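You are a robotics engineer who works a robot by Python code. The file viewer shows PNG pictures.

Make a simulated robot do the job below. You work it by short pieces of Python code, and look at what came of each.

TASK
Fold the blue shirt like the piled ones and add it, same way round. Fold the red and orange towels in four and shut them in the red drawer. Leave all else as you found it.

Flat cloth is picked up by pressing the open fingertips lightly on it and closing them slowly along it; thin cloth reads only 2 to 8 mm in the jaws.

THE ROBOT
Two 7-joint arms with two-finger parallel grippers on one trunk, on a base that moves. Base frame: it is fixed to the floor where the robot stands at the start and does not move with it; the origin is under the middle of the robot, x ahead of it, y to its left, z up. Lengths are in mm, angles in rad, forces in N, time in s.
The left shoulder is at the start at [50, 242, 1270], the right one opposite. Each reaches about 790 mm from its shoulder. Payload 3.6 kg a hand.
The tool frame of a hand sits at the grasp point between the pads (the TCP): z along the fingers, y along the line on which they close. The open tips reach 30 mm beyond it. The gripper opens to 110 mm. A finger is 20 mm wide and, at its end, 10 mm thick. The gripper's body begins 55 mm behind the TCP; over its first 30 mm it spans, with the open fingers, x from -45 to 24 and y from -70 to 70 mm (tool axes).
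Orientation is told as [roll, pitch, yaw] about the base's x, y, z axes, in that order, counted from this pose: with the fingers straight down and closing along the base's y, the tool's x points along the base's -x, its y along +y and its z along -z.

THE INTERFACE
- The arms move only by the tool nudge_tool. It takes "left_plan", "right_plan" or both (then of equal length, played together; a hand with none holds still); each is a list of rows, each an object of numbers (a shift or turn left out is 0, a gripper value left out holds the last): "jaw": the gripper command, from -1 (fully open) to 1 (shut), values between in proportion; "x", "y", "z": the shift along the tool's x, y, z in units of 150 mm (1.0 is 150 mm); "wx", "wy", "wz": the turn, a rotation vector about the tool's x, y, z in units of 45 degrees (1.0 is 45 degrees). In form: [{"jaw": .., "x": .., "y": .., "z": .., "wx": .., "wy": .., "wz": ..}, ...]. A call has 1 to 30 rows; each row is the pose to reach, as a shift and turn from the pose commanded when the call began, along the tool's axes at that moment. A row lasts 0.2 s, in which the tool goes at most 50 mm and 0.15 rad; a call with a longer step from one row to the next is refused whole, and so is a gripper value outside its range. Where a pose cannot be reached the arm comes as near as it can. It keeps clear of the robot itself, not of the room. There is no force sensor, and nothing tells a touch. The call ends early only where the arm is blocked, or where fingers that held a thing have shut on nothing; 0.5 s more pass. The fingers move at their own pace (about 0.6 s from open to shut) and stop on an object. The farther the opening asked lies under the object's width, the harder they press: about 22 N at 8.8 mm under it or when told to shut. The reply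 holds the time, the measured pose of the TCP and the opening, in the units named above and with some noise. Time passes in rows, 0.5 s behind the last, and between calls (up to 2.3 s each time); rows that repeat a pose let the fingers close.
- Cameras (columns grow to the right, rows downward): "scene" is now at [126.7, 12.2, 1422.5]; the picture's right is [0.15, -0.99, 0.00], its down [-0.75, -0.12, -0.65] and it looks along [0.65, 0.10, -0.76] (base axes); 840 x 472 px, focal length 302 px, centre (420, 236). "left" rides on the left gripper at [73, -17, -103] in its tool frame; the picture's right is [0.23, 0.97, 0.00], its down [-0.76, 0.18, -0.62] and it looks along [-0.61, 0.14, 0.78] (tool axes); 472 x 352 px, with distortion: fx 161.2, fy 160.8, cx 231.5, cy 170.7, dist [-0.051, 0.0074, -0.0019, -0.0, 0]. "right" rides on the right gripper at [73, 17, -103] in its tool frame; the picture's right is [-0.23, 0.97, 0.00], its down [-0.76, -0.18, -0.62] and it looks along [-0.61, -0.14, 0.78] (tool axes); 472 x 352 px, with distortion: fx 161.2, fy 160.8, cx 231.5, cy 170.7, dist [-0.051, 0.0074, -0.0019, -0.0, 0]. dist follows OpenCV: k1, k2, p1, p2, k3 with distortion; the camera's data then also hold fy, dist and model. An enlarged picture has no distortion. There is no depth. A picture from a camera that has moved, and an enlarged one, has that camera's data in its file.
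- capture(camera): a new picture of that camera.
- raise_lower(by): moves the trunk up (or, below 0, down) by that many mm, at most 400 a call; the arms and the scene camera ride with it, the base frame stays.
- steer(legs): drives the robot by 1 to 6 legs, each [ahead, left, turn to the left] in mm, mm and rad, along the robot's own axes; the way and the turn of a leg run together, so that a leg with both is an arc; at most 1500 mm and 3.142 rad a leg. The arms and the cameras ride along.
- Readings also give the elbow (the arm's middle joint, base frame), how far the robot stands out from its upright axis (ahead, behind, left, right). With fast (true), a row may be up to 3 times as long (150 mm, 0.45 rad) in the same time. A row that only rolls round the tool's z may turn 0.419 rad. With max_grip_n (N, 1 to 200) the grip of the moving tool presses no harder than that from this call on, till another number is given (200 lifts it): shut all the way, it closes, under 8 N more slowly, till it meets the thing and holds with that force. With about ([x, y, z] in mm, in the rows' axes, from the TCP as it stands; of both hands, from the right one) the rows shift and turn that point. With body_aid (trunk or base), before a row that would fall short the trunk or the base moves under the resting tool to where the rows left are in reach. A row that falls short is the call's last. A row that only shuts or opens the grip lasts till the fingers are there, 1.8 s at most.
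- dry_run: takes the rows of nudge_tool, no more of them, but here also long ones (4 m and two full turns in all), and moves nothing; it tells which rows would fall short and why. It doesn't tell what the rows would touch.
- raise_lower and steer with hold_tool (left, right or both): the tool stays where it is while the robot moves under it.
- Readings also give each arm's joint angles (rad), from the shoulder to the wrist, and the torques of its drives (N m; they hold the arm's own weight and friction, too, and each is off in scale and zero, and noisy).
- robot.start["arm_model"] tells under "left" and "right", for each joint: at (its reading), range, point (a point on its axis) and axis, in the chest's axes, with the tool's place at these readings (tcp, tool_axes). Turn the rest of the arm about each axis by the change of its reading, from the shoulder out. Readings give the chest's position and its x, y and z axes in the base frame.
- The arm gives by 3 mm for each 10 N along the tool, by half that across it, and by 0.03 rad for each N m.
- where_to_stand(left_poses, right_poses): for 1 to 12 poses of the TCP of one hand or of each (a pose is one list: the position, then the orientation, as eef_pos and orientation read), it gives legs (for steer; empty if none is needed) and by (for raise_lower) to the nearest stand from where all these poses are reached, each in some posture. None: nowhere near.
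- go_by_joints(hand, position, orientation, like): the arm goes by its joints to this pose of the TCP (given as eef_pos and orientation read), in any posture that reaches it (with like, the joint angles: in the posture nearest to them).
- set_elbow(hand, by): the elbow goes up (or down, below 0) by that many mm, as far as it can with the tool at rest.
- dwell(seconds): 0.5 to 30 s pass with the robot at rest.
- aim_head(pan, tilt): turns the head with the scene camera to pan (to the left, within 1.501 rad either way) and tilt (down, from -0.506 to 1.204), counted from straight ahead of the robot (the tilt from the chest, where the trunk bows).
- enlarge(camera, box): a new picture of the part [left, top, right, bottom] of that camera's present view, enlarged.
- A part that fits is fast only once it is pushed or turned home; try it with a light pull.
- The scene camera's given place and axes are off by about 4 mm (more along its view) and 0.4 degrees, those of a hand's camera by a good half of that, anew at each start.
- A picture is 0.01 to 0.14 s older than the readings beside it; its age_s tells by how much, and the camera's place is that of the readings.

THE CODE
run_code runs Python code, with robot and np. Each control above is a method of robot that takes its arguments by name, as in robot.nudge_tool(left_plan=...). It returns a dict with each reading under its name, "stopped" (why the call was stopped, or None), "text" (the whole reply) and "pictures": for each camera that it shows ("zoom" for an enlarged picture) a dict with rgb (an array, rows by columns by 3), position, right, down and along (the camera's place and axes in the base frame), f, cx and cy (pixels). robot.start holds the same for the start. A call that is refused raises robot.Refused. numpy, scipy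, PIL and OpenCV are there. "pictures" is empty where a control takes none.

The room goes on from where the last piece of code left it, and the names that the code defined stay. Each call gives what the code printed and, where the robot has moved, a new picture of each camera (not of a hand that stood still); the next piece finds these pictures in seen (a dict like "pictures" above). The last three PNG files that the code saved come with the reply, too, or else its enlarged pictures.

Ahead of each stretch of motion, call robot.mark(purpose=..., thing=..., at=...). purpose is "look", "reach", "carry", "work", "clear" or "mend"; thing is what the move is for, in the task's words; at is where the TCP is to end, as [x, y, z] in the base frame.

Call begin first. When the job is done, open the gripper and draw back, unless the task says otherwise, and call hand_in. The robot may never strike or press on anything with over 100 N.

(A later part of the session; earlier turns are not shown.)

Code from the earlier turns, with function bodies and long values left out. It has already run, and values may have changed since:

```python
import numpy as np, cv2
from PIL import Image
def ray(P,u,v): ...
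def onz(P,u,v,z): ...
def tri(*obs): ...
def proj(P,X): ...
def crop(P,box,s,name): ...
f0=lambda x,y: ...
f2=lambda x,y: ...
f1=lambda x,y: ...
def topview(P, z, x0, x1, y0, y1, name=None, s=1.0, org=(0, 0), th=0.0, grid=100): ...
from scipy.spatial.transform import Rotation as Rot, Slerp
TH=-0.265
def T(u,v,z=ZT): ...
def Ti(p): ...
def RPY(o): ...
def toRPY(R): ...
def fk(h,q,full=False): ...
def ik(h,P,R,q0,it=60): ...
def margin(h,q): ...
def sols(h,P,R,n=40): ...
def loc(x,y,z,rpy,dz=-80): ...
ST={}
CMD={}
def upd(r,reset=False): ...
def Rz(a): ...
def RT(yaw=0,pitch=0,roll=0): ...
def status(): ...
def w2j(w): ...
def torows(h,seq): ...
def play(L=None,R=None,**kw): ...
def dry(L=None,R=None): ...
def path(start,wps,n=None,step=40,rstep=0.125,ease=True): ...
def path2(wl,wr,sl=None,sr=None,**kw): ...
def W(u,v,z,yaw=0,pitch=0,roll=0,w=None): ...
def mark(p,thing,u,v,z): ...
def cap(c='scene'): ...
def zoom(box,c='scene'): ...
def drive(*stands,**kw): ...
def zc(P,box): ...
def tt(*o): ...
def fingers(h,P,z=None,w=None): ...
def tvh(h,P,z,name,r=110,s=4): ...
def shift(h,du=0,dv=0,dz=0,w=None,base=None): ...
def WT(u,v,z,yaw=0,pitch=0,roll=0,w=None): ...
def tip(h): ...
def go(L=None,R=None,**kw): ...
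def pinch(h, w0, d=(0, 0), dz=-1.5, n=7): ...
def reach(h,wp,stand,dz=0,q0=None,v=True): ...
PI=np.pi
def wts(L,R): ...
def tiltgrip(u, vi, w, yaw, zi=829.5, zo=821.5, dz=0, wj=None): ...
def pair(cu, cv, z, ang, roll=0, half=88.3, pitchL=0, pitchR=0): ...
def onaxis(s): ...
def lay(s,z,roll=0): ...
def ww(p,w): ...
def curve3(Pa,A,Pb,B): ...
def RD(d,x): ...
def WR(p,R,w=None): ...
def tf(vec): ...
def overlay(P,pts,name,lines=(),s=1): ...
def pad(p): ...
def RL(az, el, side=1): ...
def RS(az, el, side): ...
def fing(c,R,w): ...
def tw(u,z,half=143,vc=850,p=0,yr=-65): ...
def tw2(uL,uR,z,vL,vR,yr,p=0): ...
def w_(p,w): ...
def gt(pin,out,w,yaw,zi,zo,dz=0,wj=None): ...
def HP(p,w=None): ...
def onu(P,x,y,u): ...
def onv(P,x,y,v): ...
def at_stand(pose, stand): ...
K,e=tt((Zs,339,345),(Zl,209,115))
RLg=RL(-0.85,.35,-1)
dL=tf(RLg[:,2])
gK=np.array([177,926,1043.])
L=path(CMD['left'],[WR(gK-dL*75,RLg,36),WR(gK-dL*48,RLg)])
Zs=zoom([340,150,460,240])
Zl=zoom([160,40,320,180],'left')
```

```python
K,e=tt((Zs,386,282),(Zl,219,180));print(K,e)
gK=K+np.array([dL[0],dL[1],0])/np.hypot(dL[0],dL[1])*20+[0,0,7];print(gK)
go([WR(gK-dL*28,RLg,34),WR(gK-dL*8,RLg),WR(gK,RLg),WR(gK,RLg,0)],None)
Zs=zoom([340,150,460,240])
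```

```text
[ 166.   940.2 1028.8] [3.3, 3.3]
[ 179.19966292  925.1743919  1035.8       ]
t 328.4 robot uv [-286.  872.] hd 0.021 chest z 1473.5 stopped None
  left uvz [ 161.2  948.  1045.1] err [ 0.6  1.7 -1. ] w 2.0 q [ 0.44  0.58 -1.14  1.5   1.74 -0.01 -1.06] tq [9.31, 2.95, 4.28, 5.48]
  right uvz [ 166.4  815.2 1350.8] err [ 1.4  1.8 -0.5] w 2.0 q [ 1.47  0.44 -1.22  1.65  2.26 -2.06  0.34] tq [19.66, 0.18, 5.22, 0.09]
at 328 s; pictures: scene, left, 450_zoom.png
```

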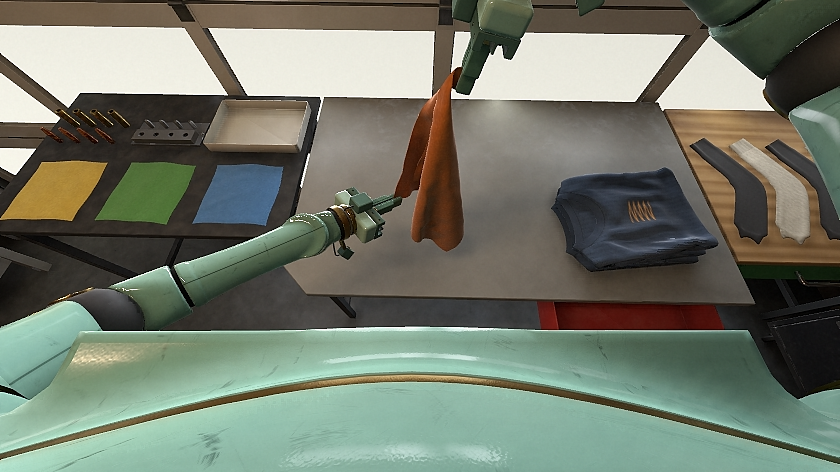

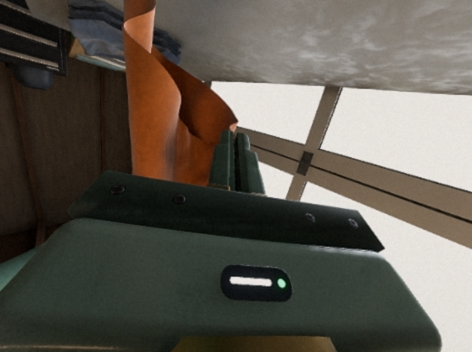

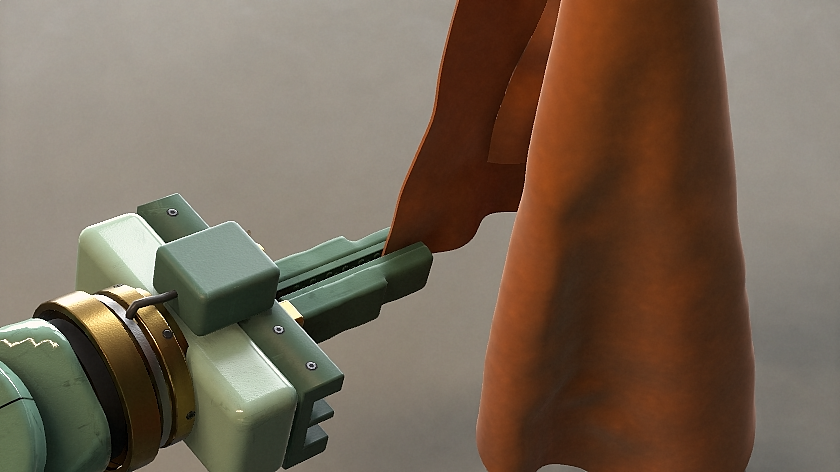

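```python
status()
```

```text
t 328.4 robot uv [-286.  872.] hd 0.021 chest z 1473.5 stopped None
  left uvz [ 161.2  948.  1045.1] err [ 0.6  1.7 -1. ] w 2.0 q [ 0.44  0.58 -1.14  1.5   1.74 -0.01 -1.06] tq [9.31, 2.95, 4.28, 5.48]
  right uvz [ 166.4  815.2 1350.8] err [ 1.4  1.8 -0.5] w 2.0 q [ 1.47  0.44 -1.22  1.65  2.26 -2.06  0.34] tq [19.66, 0.18, 5.22, 0.09]
at 328 s; pictures: none, as the robot has not moved
```

```python
S=cap();Image.fromarray(S['rgb']).resize((1680,944),Image.BICUBIC).save('a.png')
Image.fromarray(cap('left')['rgb']).resize((944,704),Image.BICUBIC).save('b.png')
Image.fromarray(cap('right')['rgb']).resize((944,704),Image.BICUBIC).save('c.png')
```

```text
at 328 s; pictures: a.png, b.png, c.png
```

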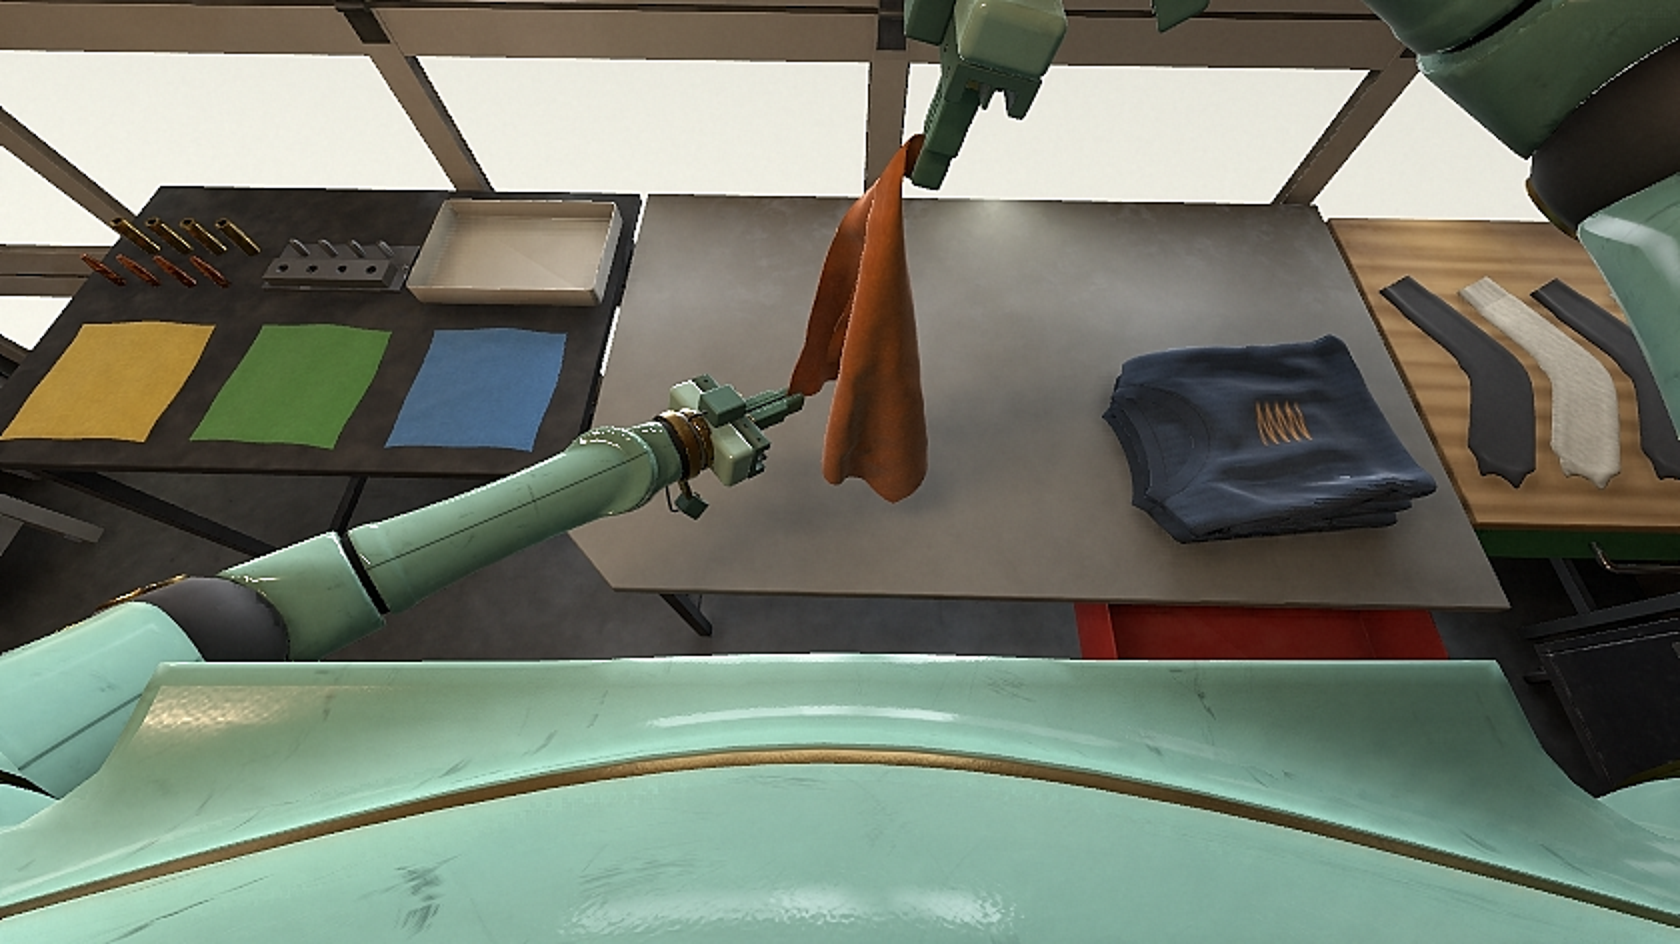

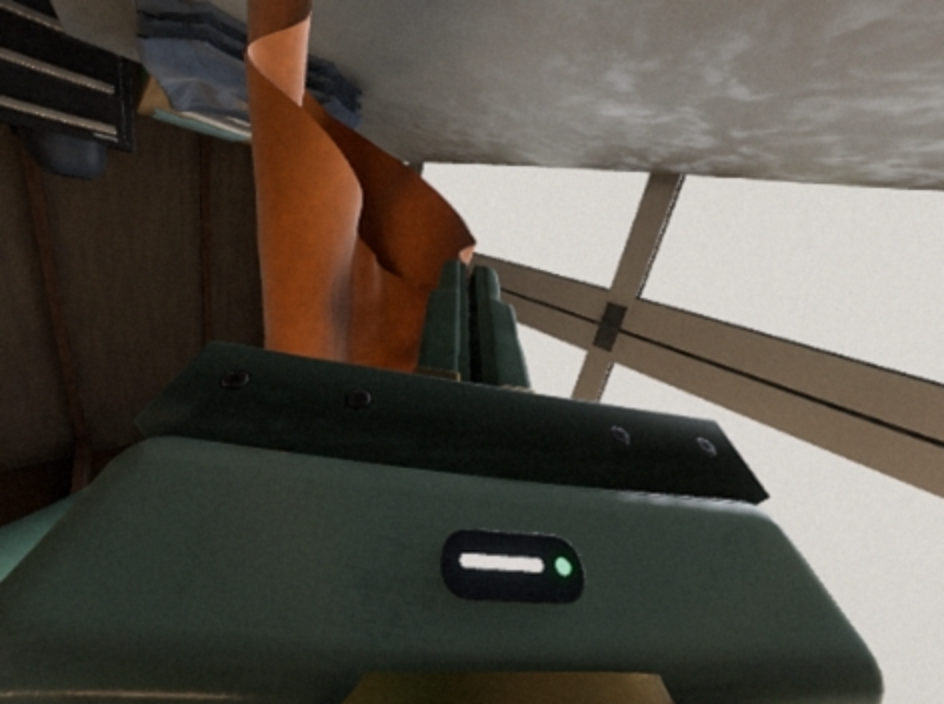

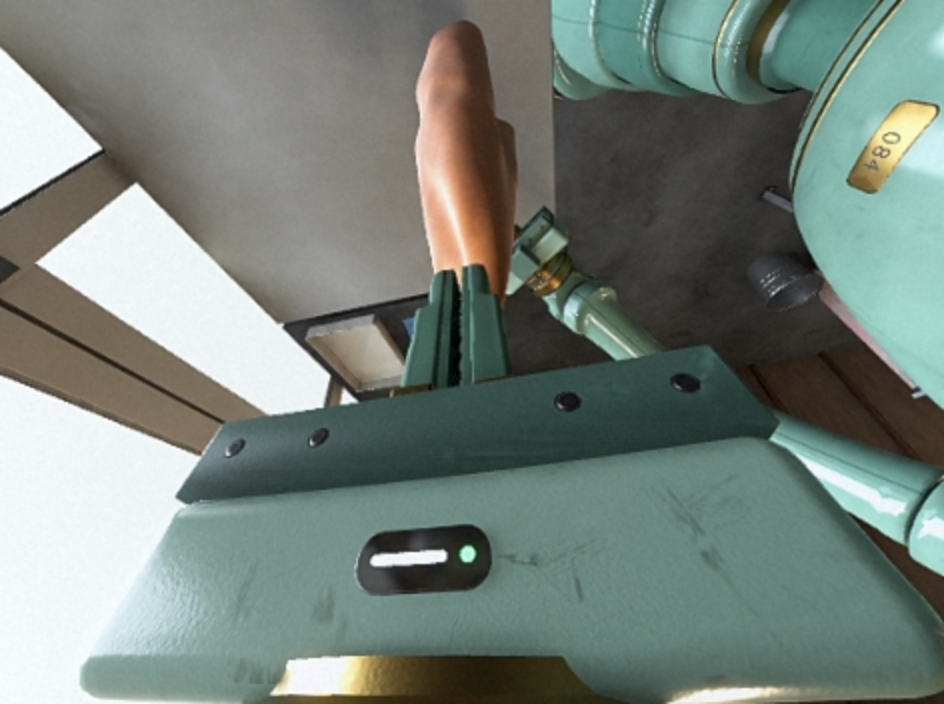

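```python
print(tip('left'),tip('right'))
L,R=path2([WR((130,1015,1335),RT(-PI/2,0,-0.2),0)],[WR((130,729,1335),RT(PI/2,0,0.2),0)])
d=[np.linalg.norm((l[0]+30*l[1][:,2])-(r[0]+30*r[1][:,2])) for l,r in zip(L,R)];print(len(L),np.round(d))
mark('mend','orange towel',130,1021,1364)
go(L,R)
```

```text
[ 179.75909955  926.74216659 1034.90365152] [ 166.55210609  821.90058407 1321.54986385]
12 [295. 278. 263. 252. 244. 240. 241. 246. 255. 268. 280. 286.]
DRY: left hand would fall short: row 6, 7, 8, 9, 10, 11, 12 (row 6: joint 3, 5 at its end (1 is at the shoulder); short by 19.0 mm and 0.07 rad; another posture of the arm reaches the last pose; with body_aid the robot looks for a place from which the rows are in reach)
Traceback (most recent call last):
  File "code133", line 5, in <module>
    go(L,R)
    ~~^^^^^
  File "code32", line 9, in go
    print('DRY:',r['text']);raise RuntimeError('not in reach; nothing moved')
                            ^^^^^^^^^^^^^^^^^^^^^^^^^^^^^^^^^^^^^^^^^^^^^^^^^
RuntimeError: not in reach; nothing moved
at 328 s; pictures: scene
```

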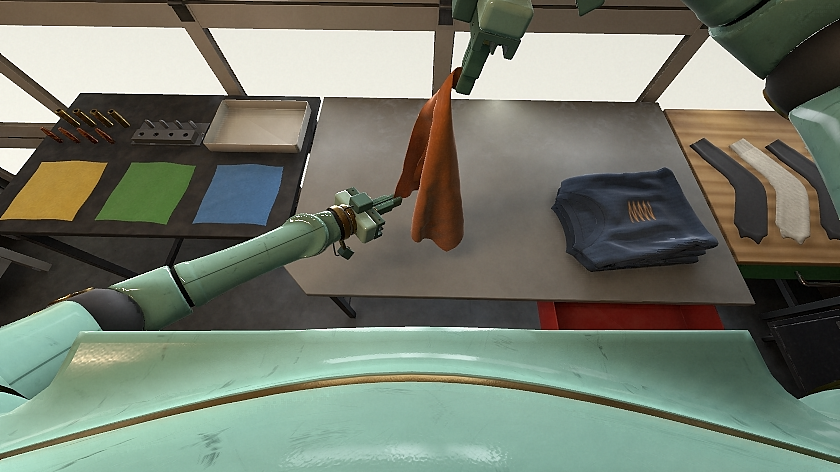

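```python
AM=robot.start['arm_model']
def chest():
    return np.array(ST['chest position'],float),np.array(ST['chest axes'],float).T
def fkw(h,q):
    c,A=chest();P,R=fk(h,q);return c+A@P,A@R
def ikw(h,wp,q0=None):
    c,A=chest();q,e,er=ik(h,A.T@(wp[0]-c),A.T@wp[1],ST[h+'_joint angles'] if q0 is None else q0,150);return q,e,er
q0=np.array(ST['left_joint angles']);print(q0,fkw('left',q0)[0]-CMD['left'][0])
tl=WR((130,1015,1335),RT(-PI/2,0,-0.2),0);tr=WR((130,729,1335),RT(PI/2,0,0.2),0)
q1,e,er=ikw('left',tl,[1.4,0.5,-1.2,1.7,2.2,-2.0,-0.3]);print(q1.round(2),e,er)
off=CMD['left'][0]-fkw('left',q0)[0]
wl=[]
for s in(.15,.3,.5,.75):
    P,R=fkw('left',q0+s*(q1-q0));wl.append((P+off*(1-s),R,0));print(s,Ti(P+30*R[:,2]).round(),tf(R[:,2]).round(2),tf(R[:,0]).round(2))
L,R=path2(wl+[tl],[tr])
d=[np.linalg.norm((l[0]+30*l[1][:,2])-(r[0]+30*r[1][:,2])) for l,r in zip(L,R)];print(len(L),np.round(d))
r=dry(L,R)
```

```text
[ 0.436  0.583 -1.14   1.497  1.742 -0.012 -1.065] [-0.02862539  1.59626708 -1.55708234]
[ 1.58  0.7  -1.32  1.85  2.38 -2.    0.24] 0.006343439528591479 2.552006887018518e-05
0.15 [ 185.  897. 1091.] [ 0.43 -0.82 -0.36] [-0.24  0.28 -0.93]
0.3 [ 178.  883. 1143.] [ 0.24 -0.87 -0.43] [-0.24  0.37 -0.9 ]
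0.5 [ 157.  890. 1203.] [ 0.02 -0.81 -0.58] [-0.2   0.56 -0.8 ]
0.75 [ 134.  939. 1266.] [-0.1  -0.57 -0.82] [-0.09  0.82 -0.56]
14 [288. 258. 230. 204. 186. 172. 166. 172. 186. 204. 226. 253. 275. 286.]
dry: every row is in reach
at 328 s; pictures: scene
```

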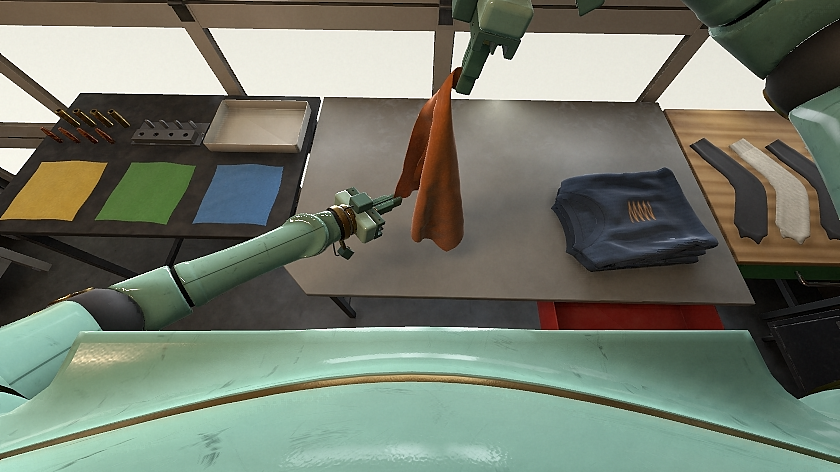

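```python
t0=tip('left');t1=np.array([130,1015,1335.])
wl2=[WR(t0+s*(t1-t0)+np.array([0,b,0]),w[1],0) for s,b,w in zip((.15,.3,.5,.75),(-5,0,8,8),wl)]
L,R=path2(wl2+[tl],[tr])
d=[np.linalg.norm((l[0]+30*l[1][:,2])-(r[0]+30*r[1][:,2])) for l,r in zip(L,R)];print(len(L),np.round(d))
go(L,R)
```

```text
14 [296. 280. 267. 257. 251. 248. 248. 250. 254. 259. 266. 275. 282. 286.]
t 331.6 robot uv [-286.  872.] hd 0.021 chest z 1473.9 stopped None
  left uvz [ 130.5 1024.1 1363.8] err [ 0.5  3.2 -0.6] w 2.0 q [ 1.68  0.72 -1.46  1.85  2.38 -1.87  0.15] tq [13.66, 0.46, 7.1, -0.38]
  right uvz [ 130.7  725.3 1364.3] err [ 0.7  2.2 -0.1] w 2.0 q [ 1.48  0.73 -1.19  1.88  2.4  -2.12  0.34] tq [17.34, 0.44, 4.47, -1.2]
at 332 s; pictures: scene, right, left
```

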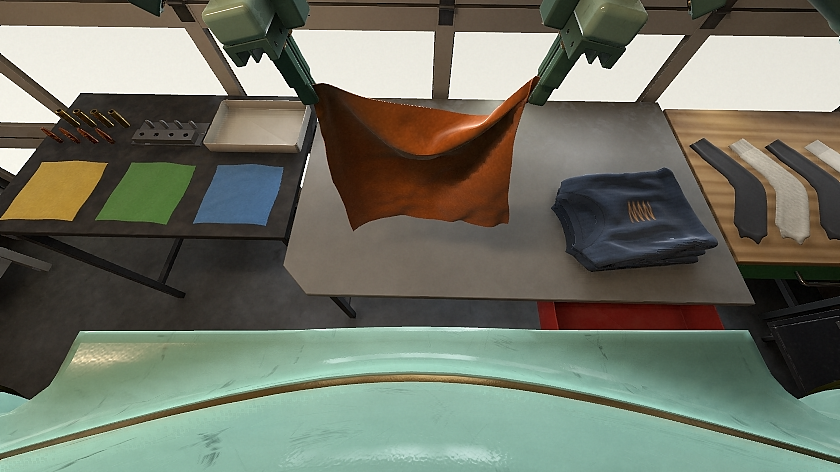

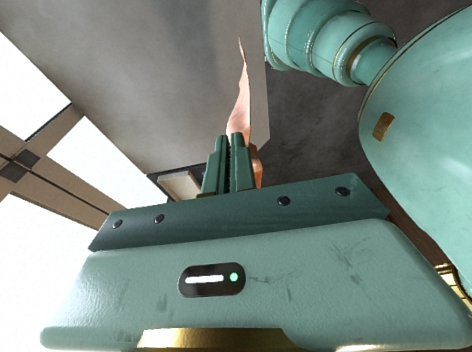

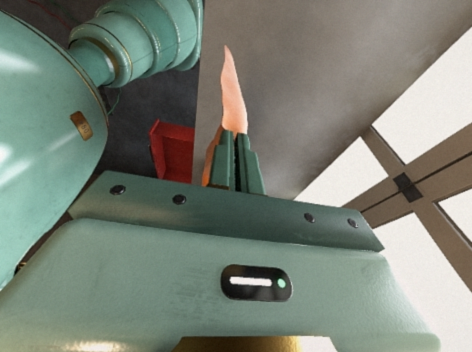

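```python
Z=zoom((290,60,570,250));Image.fromarray(Z['rgb']).save('a.png');print(Z['rgb'].shape,tip('left'),tip('right'))
ZL=zoom((170,20,300,150),'left');Image.fromarray(ZL['rgb']).save('b.png')
ZR=zoom((170,20,300,150),'right');Image.fromarray(ZR['rgb']).save('c.png');print(ZL['rgb'].shape)
```

```text
(472, 840, 3) [ 130.46442033 1018.14644323 1334.40403624] [ 130.66328759  731.1235313  1334.8803136 ]
(351, 472, 3)
at 334 s; pictures: a.png, b.png, c.png
```

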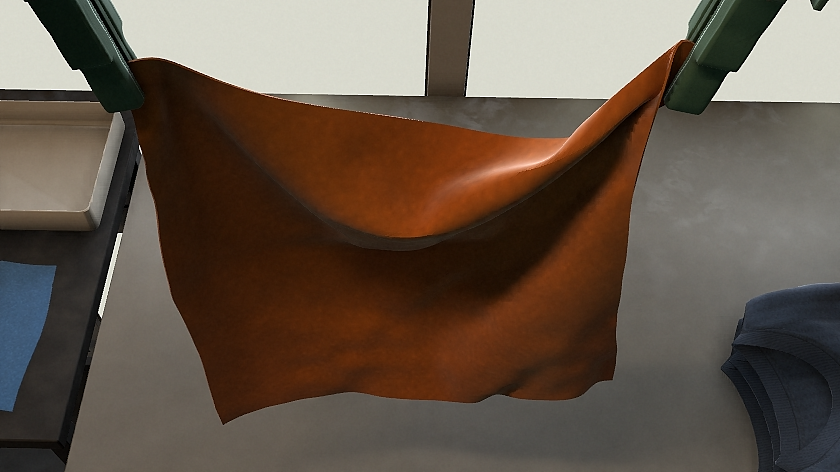

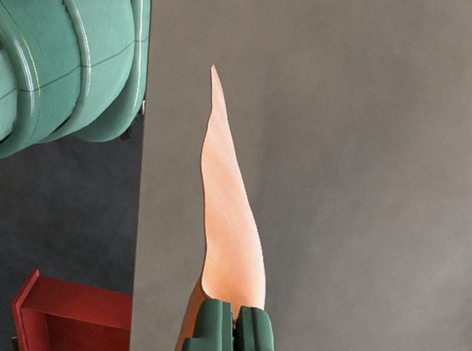

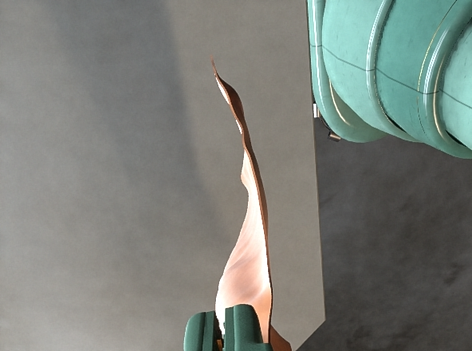

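```python
a=tt((Z,222,424),(ZL,213,65));b=tt((Z,612,380),(ZR,212,60));print(a,b,np.linalg.norm(a[0]-b[0]))
top=[(130,62),(160,58),(270,95),(420,120),(540,138),(568,138),(620,90),(680,41),(692,43)]
for u in(120,130,145):
    Q=np.array([onu(Z,*p,u) for p in top]);print(u,Q.tolist(),np.linalg.norm(np.diff(Q,axis=0),axis=1).sum())
```

```text
(array([ 100.7, 1032.9, 1024.9]), [0.4, 0.4]) (array([ 122.2,  699.7, 1073. ]), [0.9, 0.9]) 337.3397397283635
120 [[120.0, 1011.0, 1365.0], [120.0, 995.0, 1368.0], [120.0, 945.0, 1347.0], [120.0, 868.0, 1333.0], [120.0, 803.0, 1323.0], [120.0, 788.0, 1323.0], [120.0, 768.0, 1353.0], [120.0, 748.0, 1380.0], [120.0, 742.0, 1379.0]] 305.27578996800787
130 [[130.0, 1015.0, 1358.0], [130.0, 999.0, 1360.0], [130.0, 947.0, 1340.0], [130.0, 868.0, 1325.0], [130.0, 801.0, 1314.0], [130.0, 786.0, 1314.0], [130.0, 765.0, 1345.0], [130.0, 744.0, 1373.0], [130.0, 738.0, 1372.0]] 313.6725443483002
145 [[145.0, 1021.0, 1347.0], [145.0, 1005.0, 1349.0], [145.0, 950.0, 1328.0], [145.0, 867.0, 1312.0], [145.0, 798.0, 1301.0], [145.0, 782.0, 1301.0], [145.0, 760.0, 1334.0], [145.0, 738.0, 1362.0], [145.0, 731.0, 1361.0]] 327.7377912005066
at 334 s; pictures: none, as the robot has not moved
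```

```python
L,R=path2([WR((130,1031,1338),RT(-PI/2,0,-0.1),0)],[WR((130,713,1322),RT(PI/2,0,0.1),0)],n=4)
mark('work','orange towel',130,1034,1368)
go(L,R)
Z=zoom((270,50,590,250));Image.fromarray(Z['rgb']).save('a.png');print(tip('left'),tip('right'))
ZL=zoom((170,20,300,150),'left');Image.fromarray(ZL['rgb']).save('b.png')
ZR=zoom((170,20,300,150),'right');Image.fromarray(ZR['rgb']).save('c.png')
```

```text
t 335.2 robot uv [-286.  872.] hd 0.021 chest z 1474.0 stopped None
  left uvz [ 130.1 1036.8 1367.4] err [ 0.1  2.8 -0.5] w 2.0 q [ 1.74  0.71 -1.51  1.84  2.41 -1.95  0.2 ] tq [13.19, 0.48, 6.59, -0.68]
  right uvz [ 130.2  712.5 1351.4] err [ 0.2  2.5 -0.5] w 2.0 q [ 1.5   0.73 -1.26  1.89  2.4  -2.17  0.37] tq [17.81, 0.73, 4.95, -1.26]
[ 130.22857191 1033.6221032  1337.5654618 ] [ 130.18600779  715.44746172 1321.54695467]
at 336 s; pictures: scene, right, left, a.png, b.png, c.png
```

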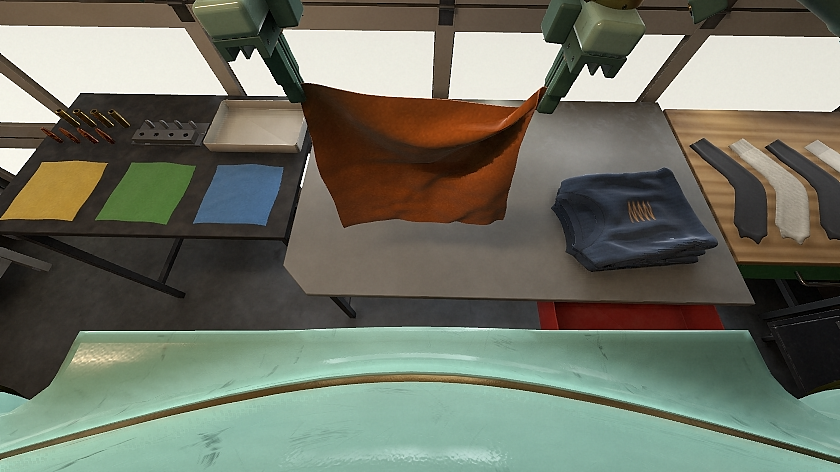

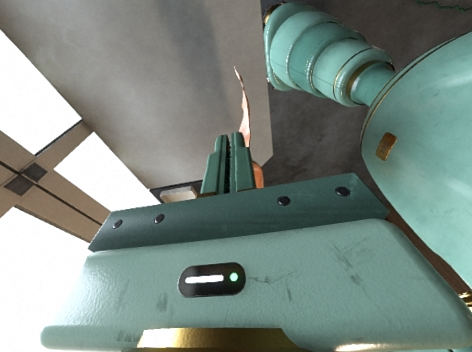

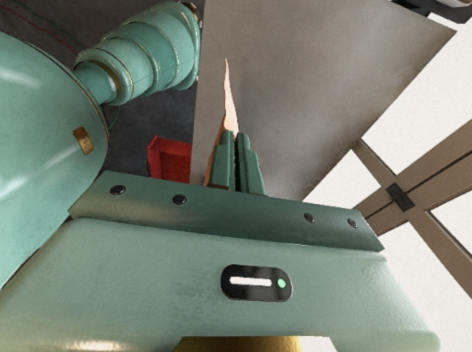

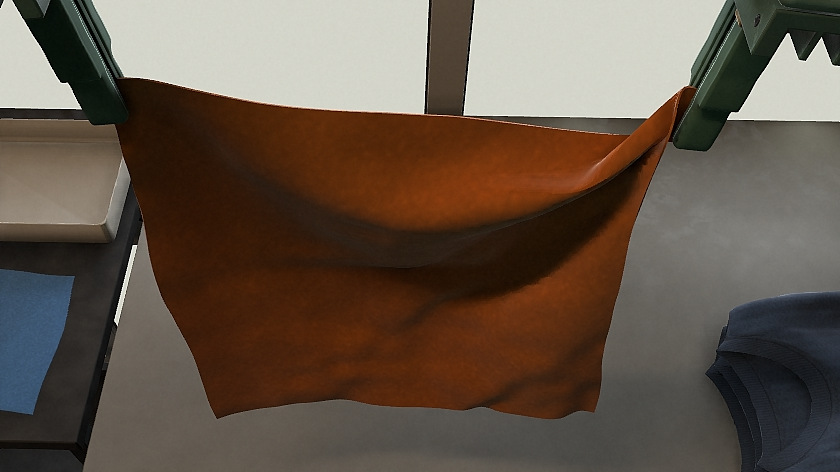

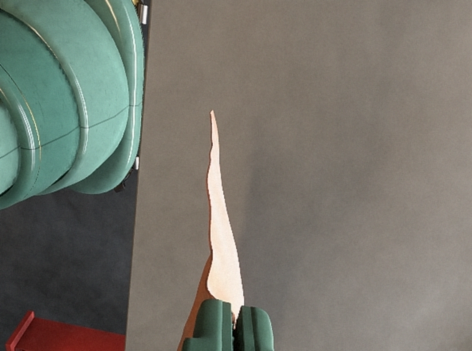

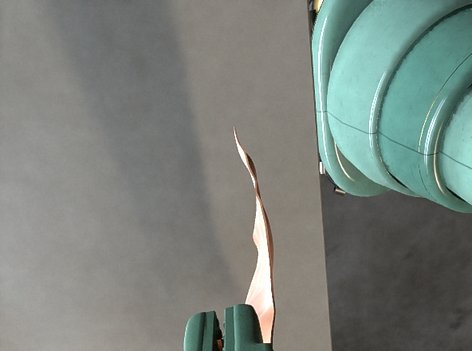

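```python
a=tt((Z,217,418),(ZL,212,110));b=tt((Z,595,411),(ZR,234,127));print(a,b,np.linalg.norm(a[0]-b[0]))
top=[(120,78),(150,80),(270,105),(450,115),(560,128),(630,135),(680,92),(694,88)]
for u in(130,145):
    Q=np.array([onu(Z,*p,u) for p in top]);print(u,Q.tolist(),np.linalg.norm(np.diff(Q,axis=0),axis=1).sum())
Z2=zoom((495,60,595,150));Image.fromarray(Z2['rgb']).save('a.png')
Z3=zoom((200,90,290,190),'right');Image.fromarray(Z3['rgb']).save('b.png')
Z4=zoom((270,60,370,150));Image.fromarray(Z4['rgb']).save('c.png')
```

```text
(array([ 107.1, 1047.5, 1027.9]), [0.5, 0.5]) (array([ 113.7,  702.5, 1045.1]), [2.3, 2.3]) 345.4915339049569
130 [[130.0, 1027.0, 1360.0], [130.0, 1011.0, 1359.0], [130.0, 950.0, 1345.0], [130.0, 852.0, 1340.0], [130.0, 790.0, 1333.0], [130.0, 749.0, 1329.0], [130.0, 731.0, 1356.0], [130.0, 725.0, 1359.0]] 319.49136379597616
145 [[145.0, 1034.0, 1349.0], [145.0, 1017.0, 1348.0], [145.0, 953.0, 1333.0], [145.0, 851.0, 1328.0], [145.0, 786.0, 1321.0], [145.0, 744.0, 1316.0], [145.0, 725.0, 1345.0], [145.0, 718.0, 1348.0]] 334.84422880551983
at 336 s; pictures: a.png, b.png, c.png
```

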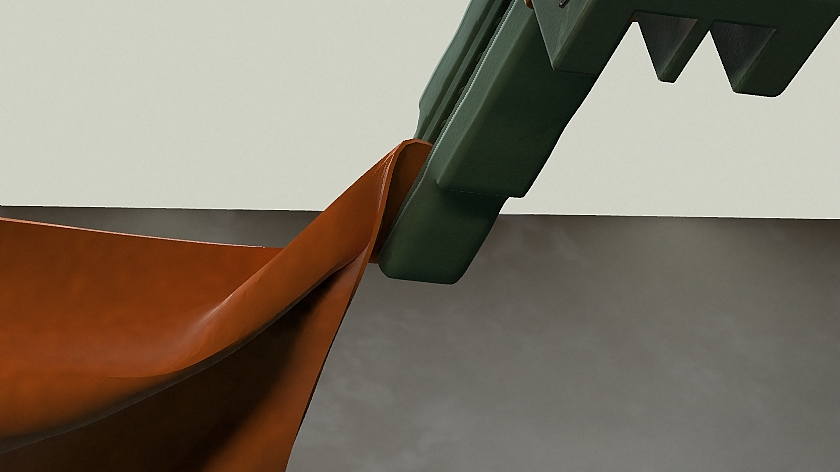

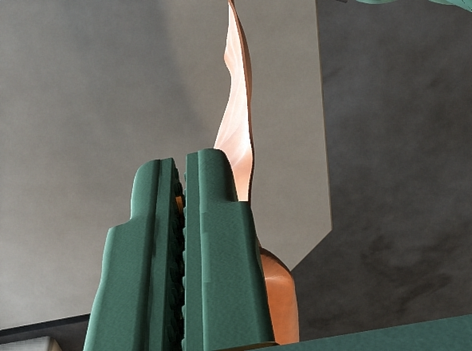

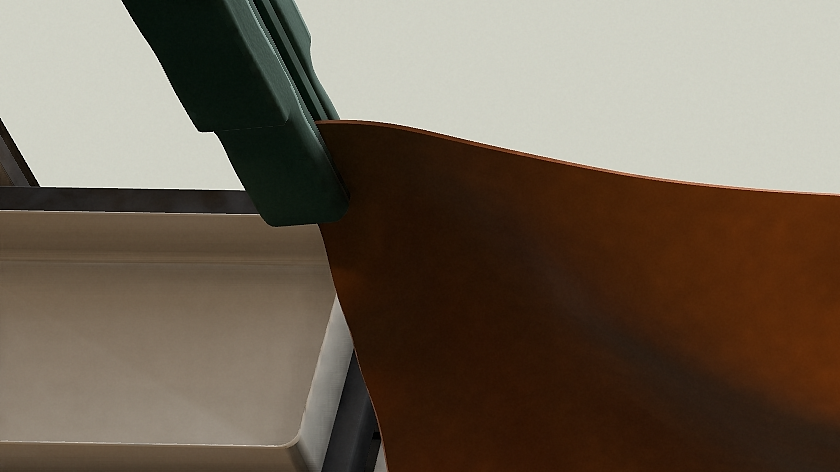

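```python
def frame(e1,e2):
    e1=np.array(e1,float);e2=np.array(e2,float);e1/=np.linalg.norm(e1);e2/=np.linalg.norm(e2);return np.stack([e1,e2,np.cross(e1,e2)],1)
Mg=frame((-1,0,1),(-1,0,-1))
def mism(R,trail):  # trail: angle of the cloth from straight down toward +u
    Mi=Rz(TH)@frame((0,1,0),(np.sin(trail),0,-np.cos(trail)))
    return np.degrees(Rot.from_matrix(R@Mg@Mi.T).magnitude())
def RR(az,el,spin): return RL(az,el,-1)@Rz(-spin)   # spin 0: camera below/outward
print(mism(CMD['right'][1],0))
for az in(60,90,120):
  for el in(25,40,55):
    row=[]
    for sp in(150,180,210,240):
        R=RR(*np.radians([az,el,sp]))
        row.append((sp,round(mism(R,0)),round(mism(R,PI/2))))
    print(az,el,row)
for az,el,sp in((90,35,180),(90,35,210),(90,35,225),(105,35,210),(75,35,210)):
    R=RR(*np.radians([az,el,sp]))
    for p in((0,715,1110),(200,715,945),(0,715,832)):
        print(az,el,sp,p,reach('right',WR(p,R),(-390,872,0),-40,q0=[1,.6,-1.2,1.6,1.9,-1.2,-2.3]))
```

```text
180.0
60 25 [(150, 78, 148), (180, 75, 126), (210, 82, 106), (240, 97, 89)]
60 40 [(150, 93, 158), (180, 89, 135), (210, 94, 114), (240, 105, 96)]
60 55 [(150, 107, 168), (180, 103, 145), (210, 105, 124), (240, 113, 105)]
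90 25 [(150, 75, 135), (180, 70, 109), (210, 75, 85), (240, 90, 64)]
90 40 [(150, 89, 143), (180, 85, 117), (210, 89, 93), (240, 101, 73)]
90 55 [(150, 103, 150), (180, 100, 126), (210, 103, 103), (240, 112, 84)]
120 25 [(150, 82, 125), (180, 75, 97), (210, 78, 69), (240, 90, 44)]
120 40 [(150, 94, 129), (180, 89, 102), (210, 93, 77), (240, 103, 55)]
120 55 [(150, 105, 134), (180, 103, 109), (210, 107, 86), (240, 116, 67)]
90 35 180 (0, 715, 1110) (array([ 0.63,  0.48,  0.01,  2.08,  2.58, -2.39, -2.81]), 0, 355)
90 35 180 (200, 715, 945) (array([ 0.77,  0.21, -0.06,  1.72,  2.48, -2.83, -2.3 ]), 160, 435)
90 35 180 (0, 715, 832) (array([ 0.25,  0.17,  0.08,  2.  ,  2.43, -2.83, -2.7 ]), 102, 374)
90 35 210 (0, 715, 1110) (array([ 0.64,  0.32,  0.12,  2.09,  2.83, -2.81, -2.97]), 2, 353)
90 35 210 (200, 715, 945) (array([ 0.87,  0.29, -0.25,  1.97,  2.57, -2.83, -2.3 ]), 229, 382)
90 35 210 (0, 715, 832) (array([ 0.38,  0.35, -0.37,  2.48,  2.29, -2.78, -2.3 ]), 218, 250)
90 35 225 (0, 715, 1110) (array([ 0.48, -0.37,  0.4 ,  2.16,  1.73, -2.73, -2.97]), 114, 336)
90 35 225 (200, 715, 945) (array([ 0.65,  0.31, -0.21,  2.37,  2.44, -2.83, -2.3 ]), 269, 280)
90 35 225 (0, 715, 832) (array([ 0.55,  0.46, -0.69,  2.48,  2.12, -2.72, -2.3 ]), 189, 250)
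105 35 210 (0, 715, 1110) (array([ 0.72,  0.14, -0.38,  2.48,  2.31, -2.8 , -2.3 ]), 149, 250)
105 35 210 (200, 715, 945) (array([ 1.03,  0.32, -0.35,  1.83,  2.8 , -2.83, -2.3 ]), 263, 411)
105 35 210 (0, 715, 832) (array([ 0.71,  0.47, -0.35,  2.26,  2.83, -2.83, -2.3 ]), 229, 310)
75 35 210 (0, 715, 1110) (array([ 0.56,  0.3 ,  0.17,  2.27,  2.53, -2.62, -2.97]), 0, 308)
75 35 210 (200, 715, 945) (array([ 0.73, -0.02, -0.14,  2.02,  2.1 , -2.82, -2.3 ]), 216, 369)
75 35 210 (0, 715, 832) (array([ 1.31,  1.04, -2.1 ,  1.84, -0.21,  0.28, -2.68]), 0, 411)
at 336 s; pictures: none, as the robot has not moved
```

```python
import itertools
v0=770
def keys(pf=-0.35,pn=0.1):
    KL=[WT(312,v0,1130,-PI,pf,0),WT(312,v0+185,950,-PI,pf,0),WT(312,v0+10,832,-PI,pf,0)]
    KR=[WT(-12,v0,1105,0,pn,0.1),WT(-12,v0+185,925,0,pn,0.3),WT(-12,v0+10,832,0,pn,-0.4)]
    return KL,KR
KL,KR=keys()
def rel(p,st):
    d=Ti(p)[:2]-st[:2];c,s=np.cos(st[2]),np.sin(st[2]);return np.array([c*d[0]+s*d[1],-s*d[0]+c*d[1]])
res=[]
for u,v,hd,dz in itertools.product((-360,-330,-300),(790,850,910,970),(0,-.2,-.4,-.6),(-60,0)):
    st=np.array([u,v,hd]);ok=True;ds=[]
    xr=[rel(k[0],st) for k in KR]
    if min(x[0] for x in xr)<275 or max(x[1] for x in xr)>160: continue
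    for h,K,q0 in(('left',KL,[1.2,.6,-1.2,1.,1.7,-1.6,1.5]),('right',KR,[1,.6,-1.2,1.8,1.9,-1.8,1.7])):
        for k in K:
            q,e,d=reach(h,k,st,dz,q0);ds.append(d)
            if e>2: ok=False;break
        if not ok: break
    if ok: res.append((max(ds),u,v,hd,dz,ds,np.round(xr).tolist()))
for r in sorted(res)[:20]: print(r)
```

```text
at 336 s; pictures: none, as the robot has not moved
```

```python
for st in [(-330,820,0),(-330,880,-.2),(-320,940,-.4),(-310,1000,-.6)]:
    print(st,[rel(k[0],np.array(st)).round().tolist() for k in KR],[rel(k[0],np.array(st)).round().tolist() for k in KL])
    for h,K,q0s in(('left',KL,[[1.2,.6,-1.2,1.,1.7,-1.6,1.5],[1.2,.6,-1.2,1.,1.7,-1.6,-1.5]]),('right',KR,[[1,.6,-1.2,1.8,1.9,-1.8,1.7]])):
        for k in K:
            print('  ',h,[reach(h,k,st,-60,q0) for q0 in q0s])
```

```text
(-330, 820, 0) [[321.0, -53.0], [321.0, 126.0], [321.0, -28.0]] [[632.0, -50.0], [632.0, 135.0], [632.0, -40.0]]
   left [(array([ 1.73,  0.04, -2.4 ,  0.89,  2.83, -0.02,  2.7 ]), 207, 566), (array([ 1.89, -0.36, -1.56,  0.29,  2.05, -1.78, -1.94]), 4, 602)]
   left [(array([ 1.52,  0.48, -2.4 ,  0.47,  2.83, -0.76,  1.5 ]), 299, 597), (array([ 1.39,  0.34, -1.28,  1.18,  1.53, -1.69, -1.83]), 0, 531)]
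   left [(array([ 1.28,  0.11, -1.36,  0.06,  2.31, -1.16,  2.97]), 246, 602), (array([ 1.33, -0.36, -1.56,  0.24,  1.46, -1.19, -2.09]), 9, 603)]
   right [(array([ 1.76,  0.45, -1.29,  2.08,  2.62, -2.09,  2.4 ]), 0, 355)]
   right [(array([ 1.18, -0.  , -1.37,  1.73,  1.78, -1.83,  2.23]), 0, 433)]
   right [(array([ 1.27,  0.08, -1.75,  1.68,  2.12, -2.27,  2.47]), 0, 445)]
(-330, 880, -0.2) [[337.0, -47.0], [301.0, 129.0], [332.0, -23.0]] [[641.0, 18.0], [604.0, 199.0], [639.0, 27.0]]
   left [(array([ 1.59,  0.03, -2.  ,  0.46,  2.83, -0.11,  2.3 ]), 183, 597), (array([ 1.78, -0.16, -1.19,  0.56,  1.73, -2.01, -1.61]), 0, 593)]
   left [(array([ 1.58,  0.7 , -2.4 ,  0.54,  2.83, -0.86,  1.5 ]), 341, 594), (array([ 1.37,  0.53, -1.29,  1.39,  1.56, -1.77, -1.57]), 0, 498)]
   left [(array([ 1.12,  0.04, -2.35,  0.06,  2.83, -0.36,  1.5 ]), 237, 602), (array([ 1.3 , -0.18, -1.4 ,  0.45,  1.3 , -1.33, -1.84]), 0, 598)]
   right [(array([ 1.73,  0.41, -1.28,  1.99,  2.65, -2.17,  2.21]), 0, 376)]
   right [(array([ 1.17, -0.02, -1.37,  1.74,  1.84, -1.87,  2.08]), 0, 432)]
   right [(array([ 1.26,  0.06, -1.75,  1.67,  2.07, -2.32,  2.31]), 0, 447)]
(-320, 940, -0.4) [[354.0, -38.0], [284.0, 127.0], [344.0, -16.0]] [[639.0, 86.0], [567.0, 256.0], [635.0, 95.0]]
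   left [(array([ 1.58,  0.23, -2.  ,  0.46,  2.83, -0.57,  2.7 ]), 217, 597), (array([ 1.75,  0.04, -1.22,  0.81,  1.82, -2.16, -1.31]), 0, 574)]
   left [(array([ 1.31,  0.66, -2.  ,  0.48,  2.83, -0.53,  1.5 ]), 280, 597), (array([ 1.35,  0.72, -1.3 ,  1.59,  1.6 , -1.85, -1.32]), 0, 461)]
   left [(array([ 1.03, -0.1 , -0.61,  0.75,  2.79,  1.68,  0.39]), 0, 580), (array([ 1.28,  0.05, -1.41,  0.75,  1.31, -1.47, -1.53]), 0, 580)]
   right [(array([ 1.72,  0.36, -1.28,  1.89,  2.68, -2.24,  2.01]), 0, 399)]
   right [(array([ 1.16, -0.04, -1.38,  1.74,  1.91, -1.92,  1.94]), 0, 431)]
   right [(array([ 1.26,  0.04, -1.74,  1.66,  2.  , -2.34,  2.12]), 0, 449)]
(-310, 1000, -0.6) [[380.0, -22.0], [279.0, 125.0], [366.0, -2.0]] [[635.0, 156.0], [530.0, 308.0], [629.0, 164.0]]
   left [(array([ 1.57,  0.57, -2.  ,  0.47,  2.83, -0.56,  1.5 ]), 328, 597), (array([ 1.75,  0.21, -1.26,  0.95,  1.91, -2.25, -1.1 ]), 0, 560)]
   left [(array([ 1.42,  0.95, -2.  ,  0.53,  2.83, -0.75,  1.5 ]), 326, 594), (array([ 1.34,  0.88, -1.31,  1.74,  1.64, -1.9 , -1.11]), 0, 432)]
   left [(array([ 0.97,  0.03, -0.58,  0.9 ,  2.74,  1.81,  0.46]), 0, 566), (array([ 1.27,  0.22, -1.41,  0.9 ,  1.34, -1.56, -1.33]), 0, 565)]
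   right [(array([ 1.72,  0.28, -1.29,  1.74,  2.69, -2.32,  1.79]), 0, 432)]
   right [(array([ 1.16, -0.06, -1.37,  1.71,  1.98, -1.98,  1.76]), 0, 438)]
   right [(array([ 1.23,  0.01, -1.71,  1.6 ,  1.89, -2.34,  1.88]), 0, 460)]
at 336 s; pictures: none, as the robot has not moved
```

```python
v0=720;SA=(-310,950,-0.6);DZ=-242
K0L=WT(319,v0-20,1152-DZ,-PI+1e-3,-0.3,0,0);K0R=WT(-14,v0-20,1128-DZ,0,0.0,0.0,0)
a,b=at_stand(K0L,SA),at_stand(K0R,SA)
# turn the pair about its middle so that the edge keeps its length
def arcpair(a,b,k=3):
    g=lambda p:p[0]+12*p[1][:,2]
    l0,r0,l1,r1=g(CMD['left']),g(CMD['right']),g(a),g(b);wl=[];wr=[]
    an=lambda d:np.arctan2(d[1],d[0]);a0,a1=an(l0-r0),an(l1-r1);da=(a1-a0+PI)%(2*PI)-PI
    d0,d1=np.linalg.norm((l0-r0)[:2]),np.linalg.norm((l1-r1)[:2])
    for s in np.linspace(0,1,k+1)[1:]:
        c=(1-s)*(l0+r0)/2+s*(l1+r1)/2;d=(d0+s*(d1-d0))/2*np.array([np.cos(a0+s*da),np.sin(a0+s*da),0]);d[2]=((1-s)*(l0-r0)[2]+s*(l1-r1)[2])/2
        for out,h,e,sg in((wl,'left',a,1),(wr,'right',b,-1)):
            R=Slerp([0,1],Rot.from_matrix([CMD[h][1],e[1]]))(s).as_matrix();out.append((c+sg*d-12*R[:,2],R,0))
    print('turn',round(da,2),'span',round(d0),round(d1));return wl,wr
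wl,wr=arcpair(a,b);L,R=path2(wl,wr);print(len(L),Ti(a[0]).round(),Ti(b[0]).round())
r=dry(L,R)
```

```text
turn -0.95 span 322 328
10 [ 364. 1029. 1423.] [ 101.  841. 1400.]
dry: left hand would fall short: row 9, 10 (row 9: the arm is stretched; short by 3.0 mm and 0.017 rad; the last pose is in reach with the trunk moved by 50.0 mm; with body_aid the robot looks for a place from which the rows are in reach)
at 336 s; pictures: scene
```

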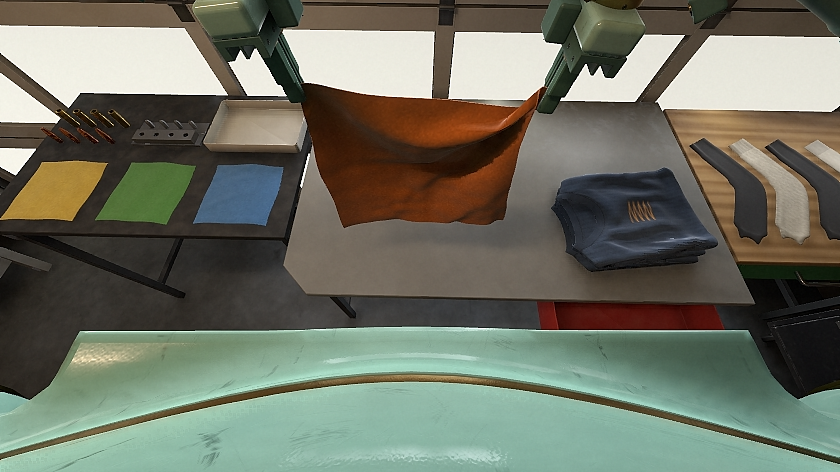

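```python
SA=(-290,935,-0.65);DZ=-225
def up(p): return (p[0]+[0,0,-DZ],p[1],p[2])
K0L=WT(321,v0-20,1152,-PI+1e-3,-0.4,0,0);K0R=WT(-14,v0-20,1128,0,0.0,0.0,0)
KL=[WT(321,v0+185,950,-PI+1e-3,-0.4,0,0),WT(321,v0+10,832,-PI+1e-3,-0.4,0,0)]
KR=[WT(-14,v0+185,925,0,0,0.1,0),WT(-14,v0+10,832,0,0,-0.45,0)]
a,b=at_stand(up(K0L),SA),at_stand(up(K0R),SA)
wl,wr=arcpair(a,b);L,R=path2(wl,wr);r=dry(L,R)
L2,R2=path2(wl+[at_stand(up(k),SA) for k in KL],wr+[at_stand(up(k),SA) for k in KR]);r=dry(L2,R2)
for h,K,q0 in(('left',[K0L]+KL,[1.2,.6,-1.2,1.,1.7,-1.6,-1.5]),('right',[K0R]+KR,[1,.6,-1.2,1.8,1.9,-1.8,1.7])):
    for k in K: print(h,reach(h,k,SA,202+DZ,q0),rel(k[0],np.array(SA)).round())
print({k:v for k,v in ST.items() if 'stands' in k or 'out' in k})
```

```text
turn -0.9 span 322 328
dry: every row is in reach
dry: every row is in reach
left (array([ 1.72,  0.33, -1.31,  1.16,  1.92, -2.26, -0.95]), 0, 534) [619. 176.]
left (array([ 1.22,  1.01, -1.32,  1.87,  1.48, -1.81, -1.06]), 0, 403) [495. 339.]
left (array([ 1.18,  0.35, -1.43,  1.08,  1.22, -1.53, -1.19]), 0, 544) [601. 200.]
right (array([ 1.71,  0.27, -1.3 ,  1.9 ,  2.56, -2.3 ,  1.85]), 0, 397) [362. -20.]
right (array([ 1.15, -0.19, -1.55,  1.74,  1.82, -2.04,  1.92]), 0, 432) [240. 141.]
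right (array([ 1.12, -0.03, -1.78,  1.63,  1.68, -2.32,  1.95]), 1, 455) [336.  14.]
{'stands out': [480.0, 280.0, 490.0, 500.0], "left joints allow a turn about the tool's z of": [3.84, -3.491], "right joints allow a turn about the tool's z of": [3.491, -3.84], 'right hand out of reach, approached as far as the arm can': 'row 5 (row 5: joint 4 at its end (1 is at the shoulder); short by 5.0 mm and 0.0 rad)'}
at 336 s; pictures: scene
```

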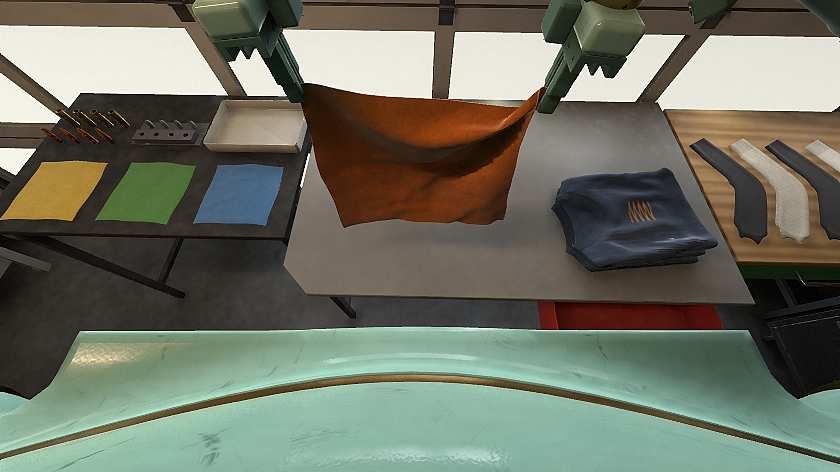

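```python
mark('carry','orange towel',321,v0-20,1180)
go(L,R)
drive(SA)
r=robot.raise_lower(by=DZ);upd(r,True);status();print(tip('left'),tip('right'))
```

```text
t 338.6 robot uv [-286.  872.] hd 0.021 chest z 1475.0 stopped None
  left uvz [ 330.2 1062.6 1403.6] err [ 0.4  2.4 -1. ] w 2.0 q [ 1.66  0.25 -1.32  0.97  1.83 -2.16 -1.11] tq [17.95, 1.32, 4.88, 1.31]
  right uvz [  77.3  861.4 1382.8] err [ 0.7  2.2 -0.2] w 2.0 q [ 1.87  0.3  -1.58  1.81  2.48 -1.92  1.48] tq [16.45, 0.94, 4.89, -2.28]
legs [[-24.19, 60.06, -0.67]]
t 341.3 robot uv [-289.  937.] hd -0.658 chest z 1474.9 stopped None
  left uvz [ 308.8  699.6 1403.9] err [0. 0. 0.] w 2.0 q [ 1.66  0.25 -1.32  0.97  1.83 -2.16 -1.11] tq [17.54, 1.32, 4.96, 1.3]
  right uvz [ -14.1  701.3 1382.7] err [0. 0. 0.] w 2.0 q [ 1.87  0.3  -1.58  1.81  2.48 -1.92  1.48] tq [17.43, 1.37, 4.68, -2.54]
t 345.2 robot uv [-289.  937.] hd -0.658 chest z 1250.8 stopped None
  left uvz [ 307.9  699.2 1180. ] err [0. 0. 0.] w 2.0 q [ 1.7   0.34 -1.25  1.2   1.91 -2.33 -0.9 ] tq [16.98, 1.32, 5.78, 1.37]
  right uvz [ -14.7  701.2 1158.6] err [0. 0. 0.] w 2.0 q [ 2.18  0.28 -1.78  1.92  2.51 -1.63  1.37] tq [15.14, 1.67, 3.9, -3.12]
[ 319.72666498  699.11307314 1152.41517648] [ -14.55263172  701.17485818 1128.6003    ]
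at 345 s; pictures: scene, right, left
```

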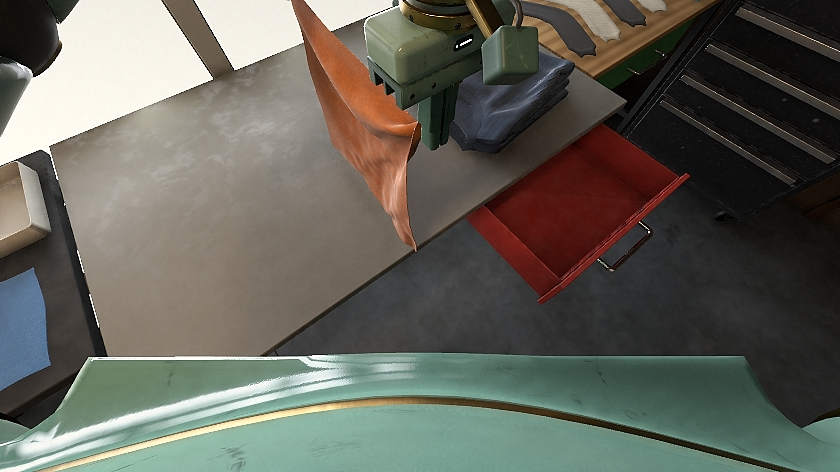

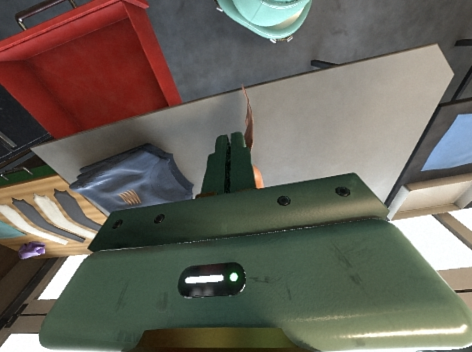

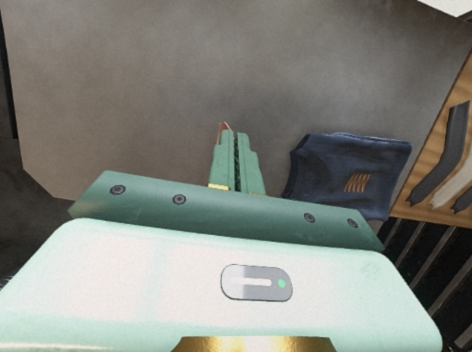

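```python
Z=zoom((270,0,480,270));Image.fromarray(Z['rgb']).save('a.png');print(Z['rgb'].shape)
ZL=zoom((170,70,300,170),'left');Image.fromarray(ZL['rgb']).save('b.png')
ZR=zoom((180,60,310,160),'right');Image.fromarray(ZR['rgb']).save('c.png')
```

```text
(472, 840, 3)
at 345 s; pictures: a.png, b.png, c.png
```

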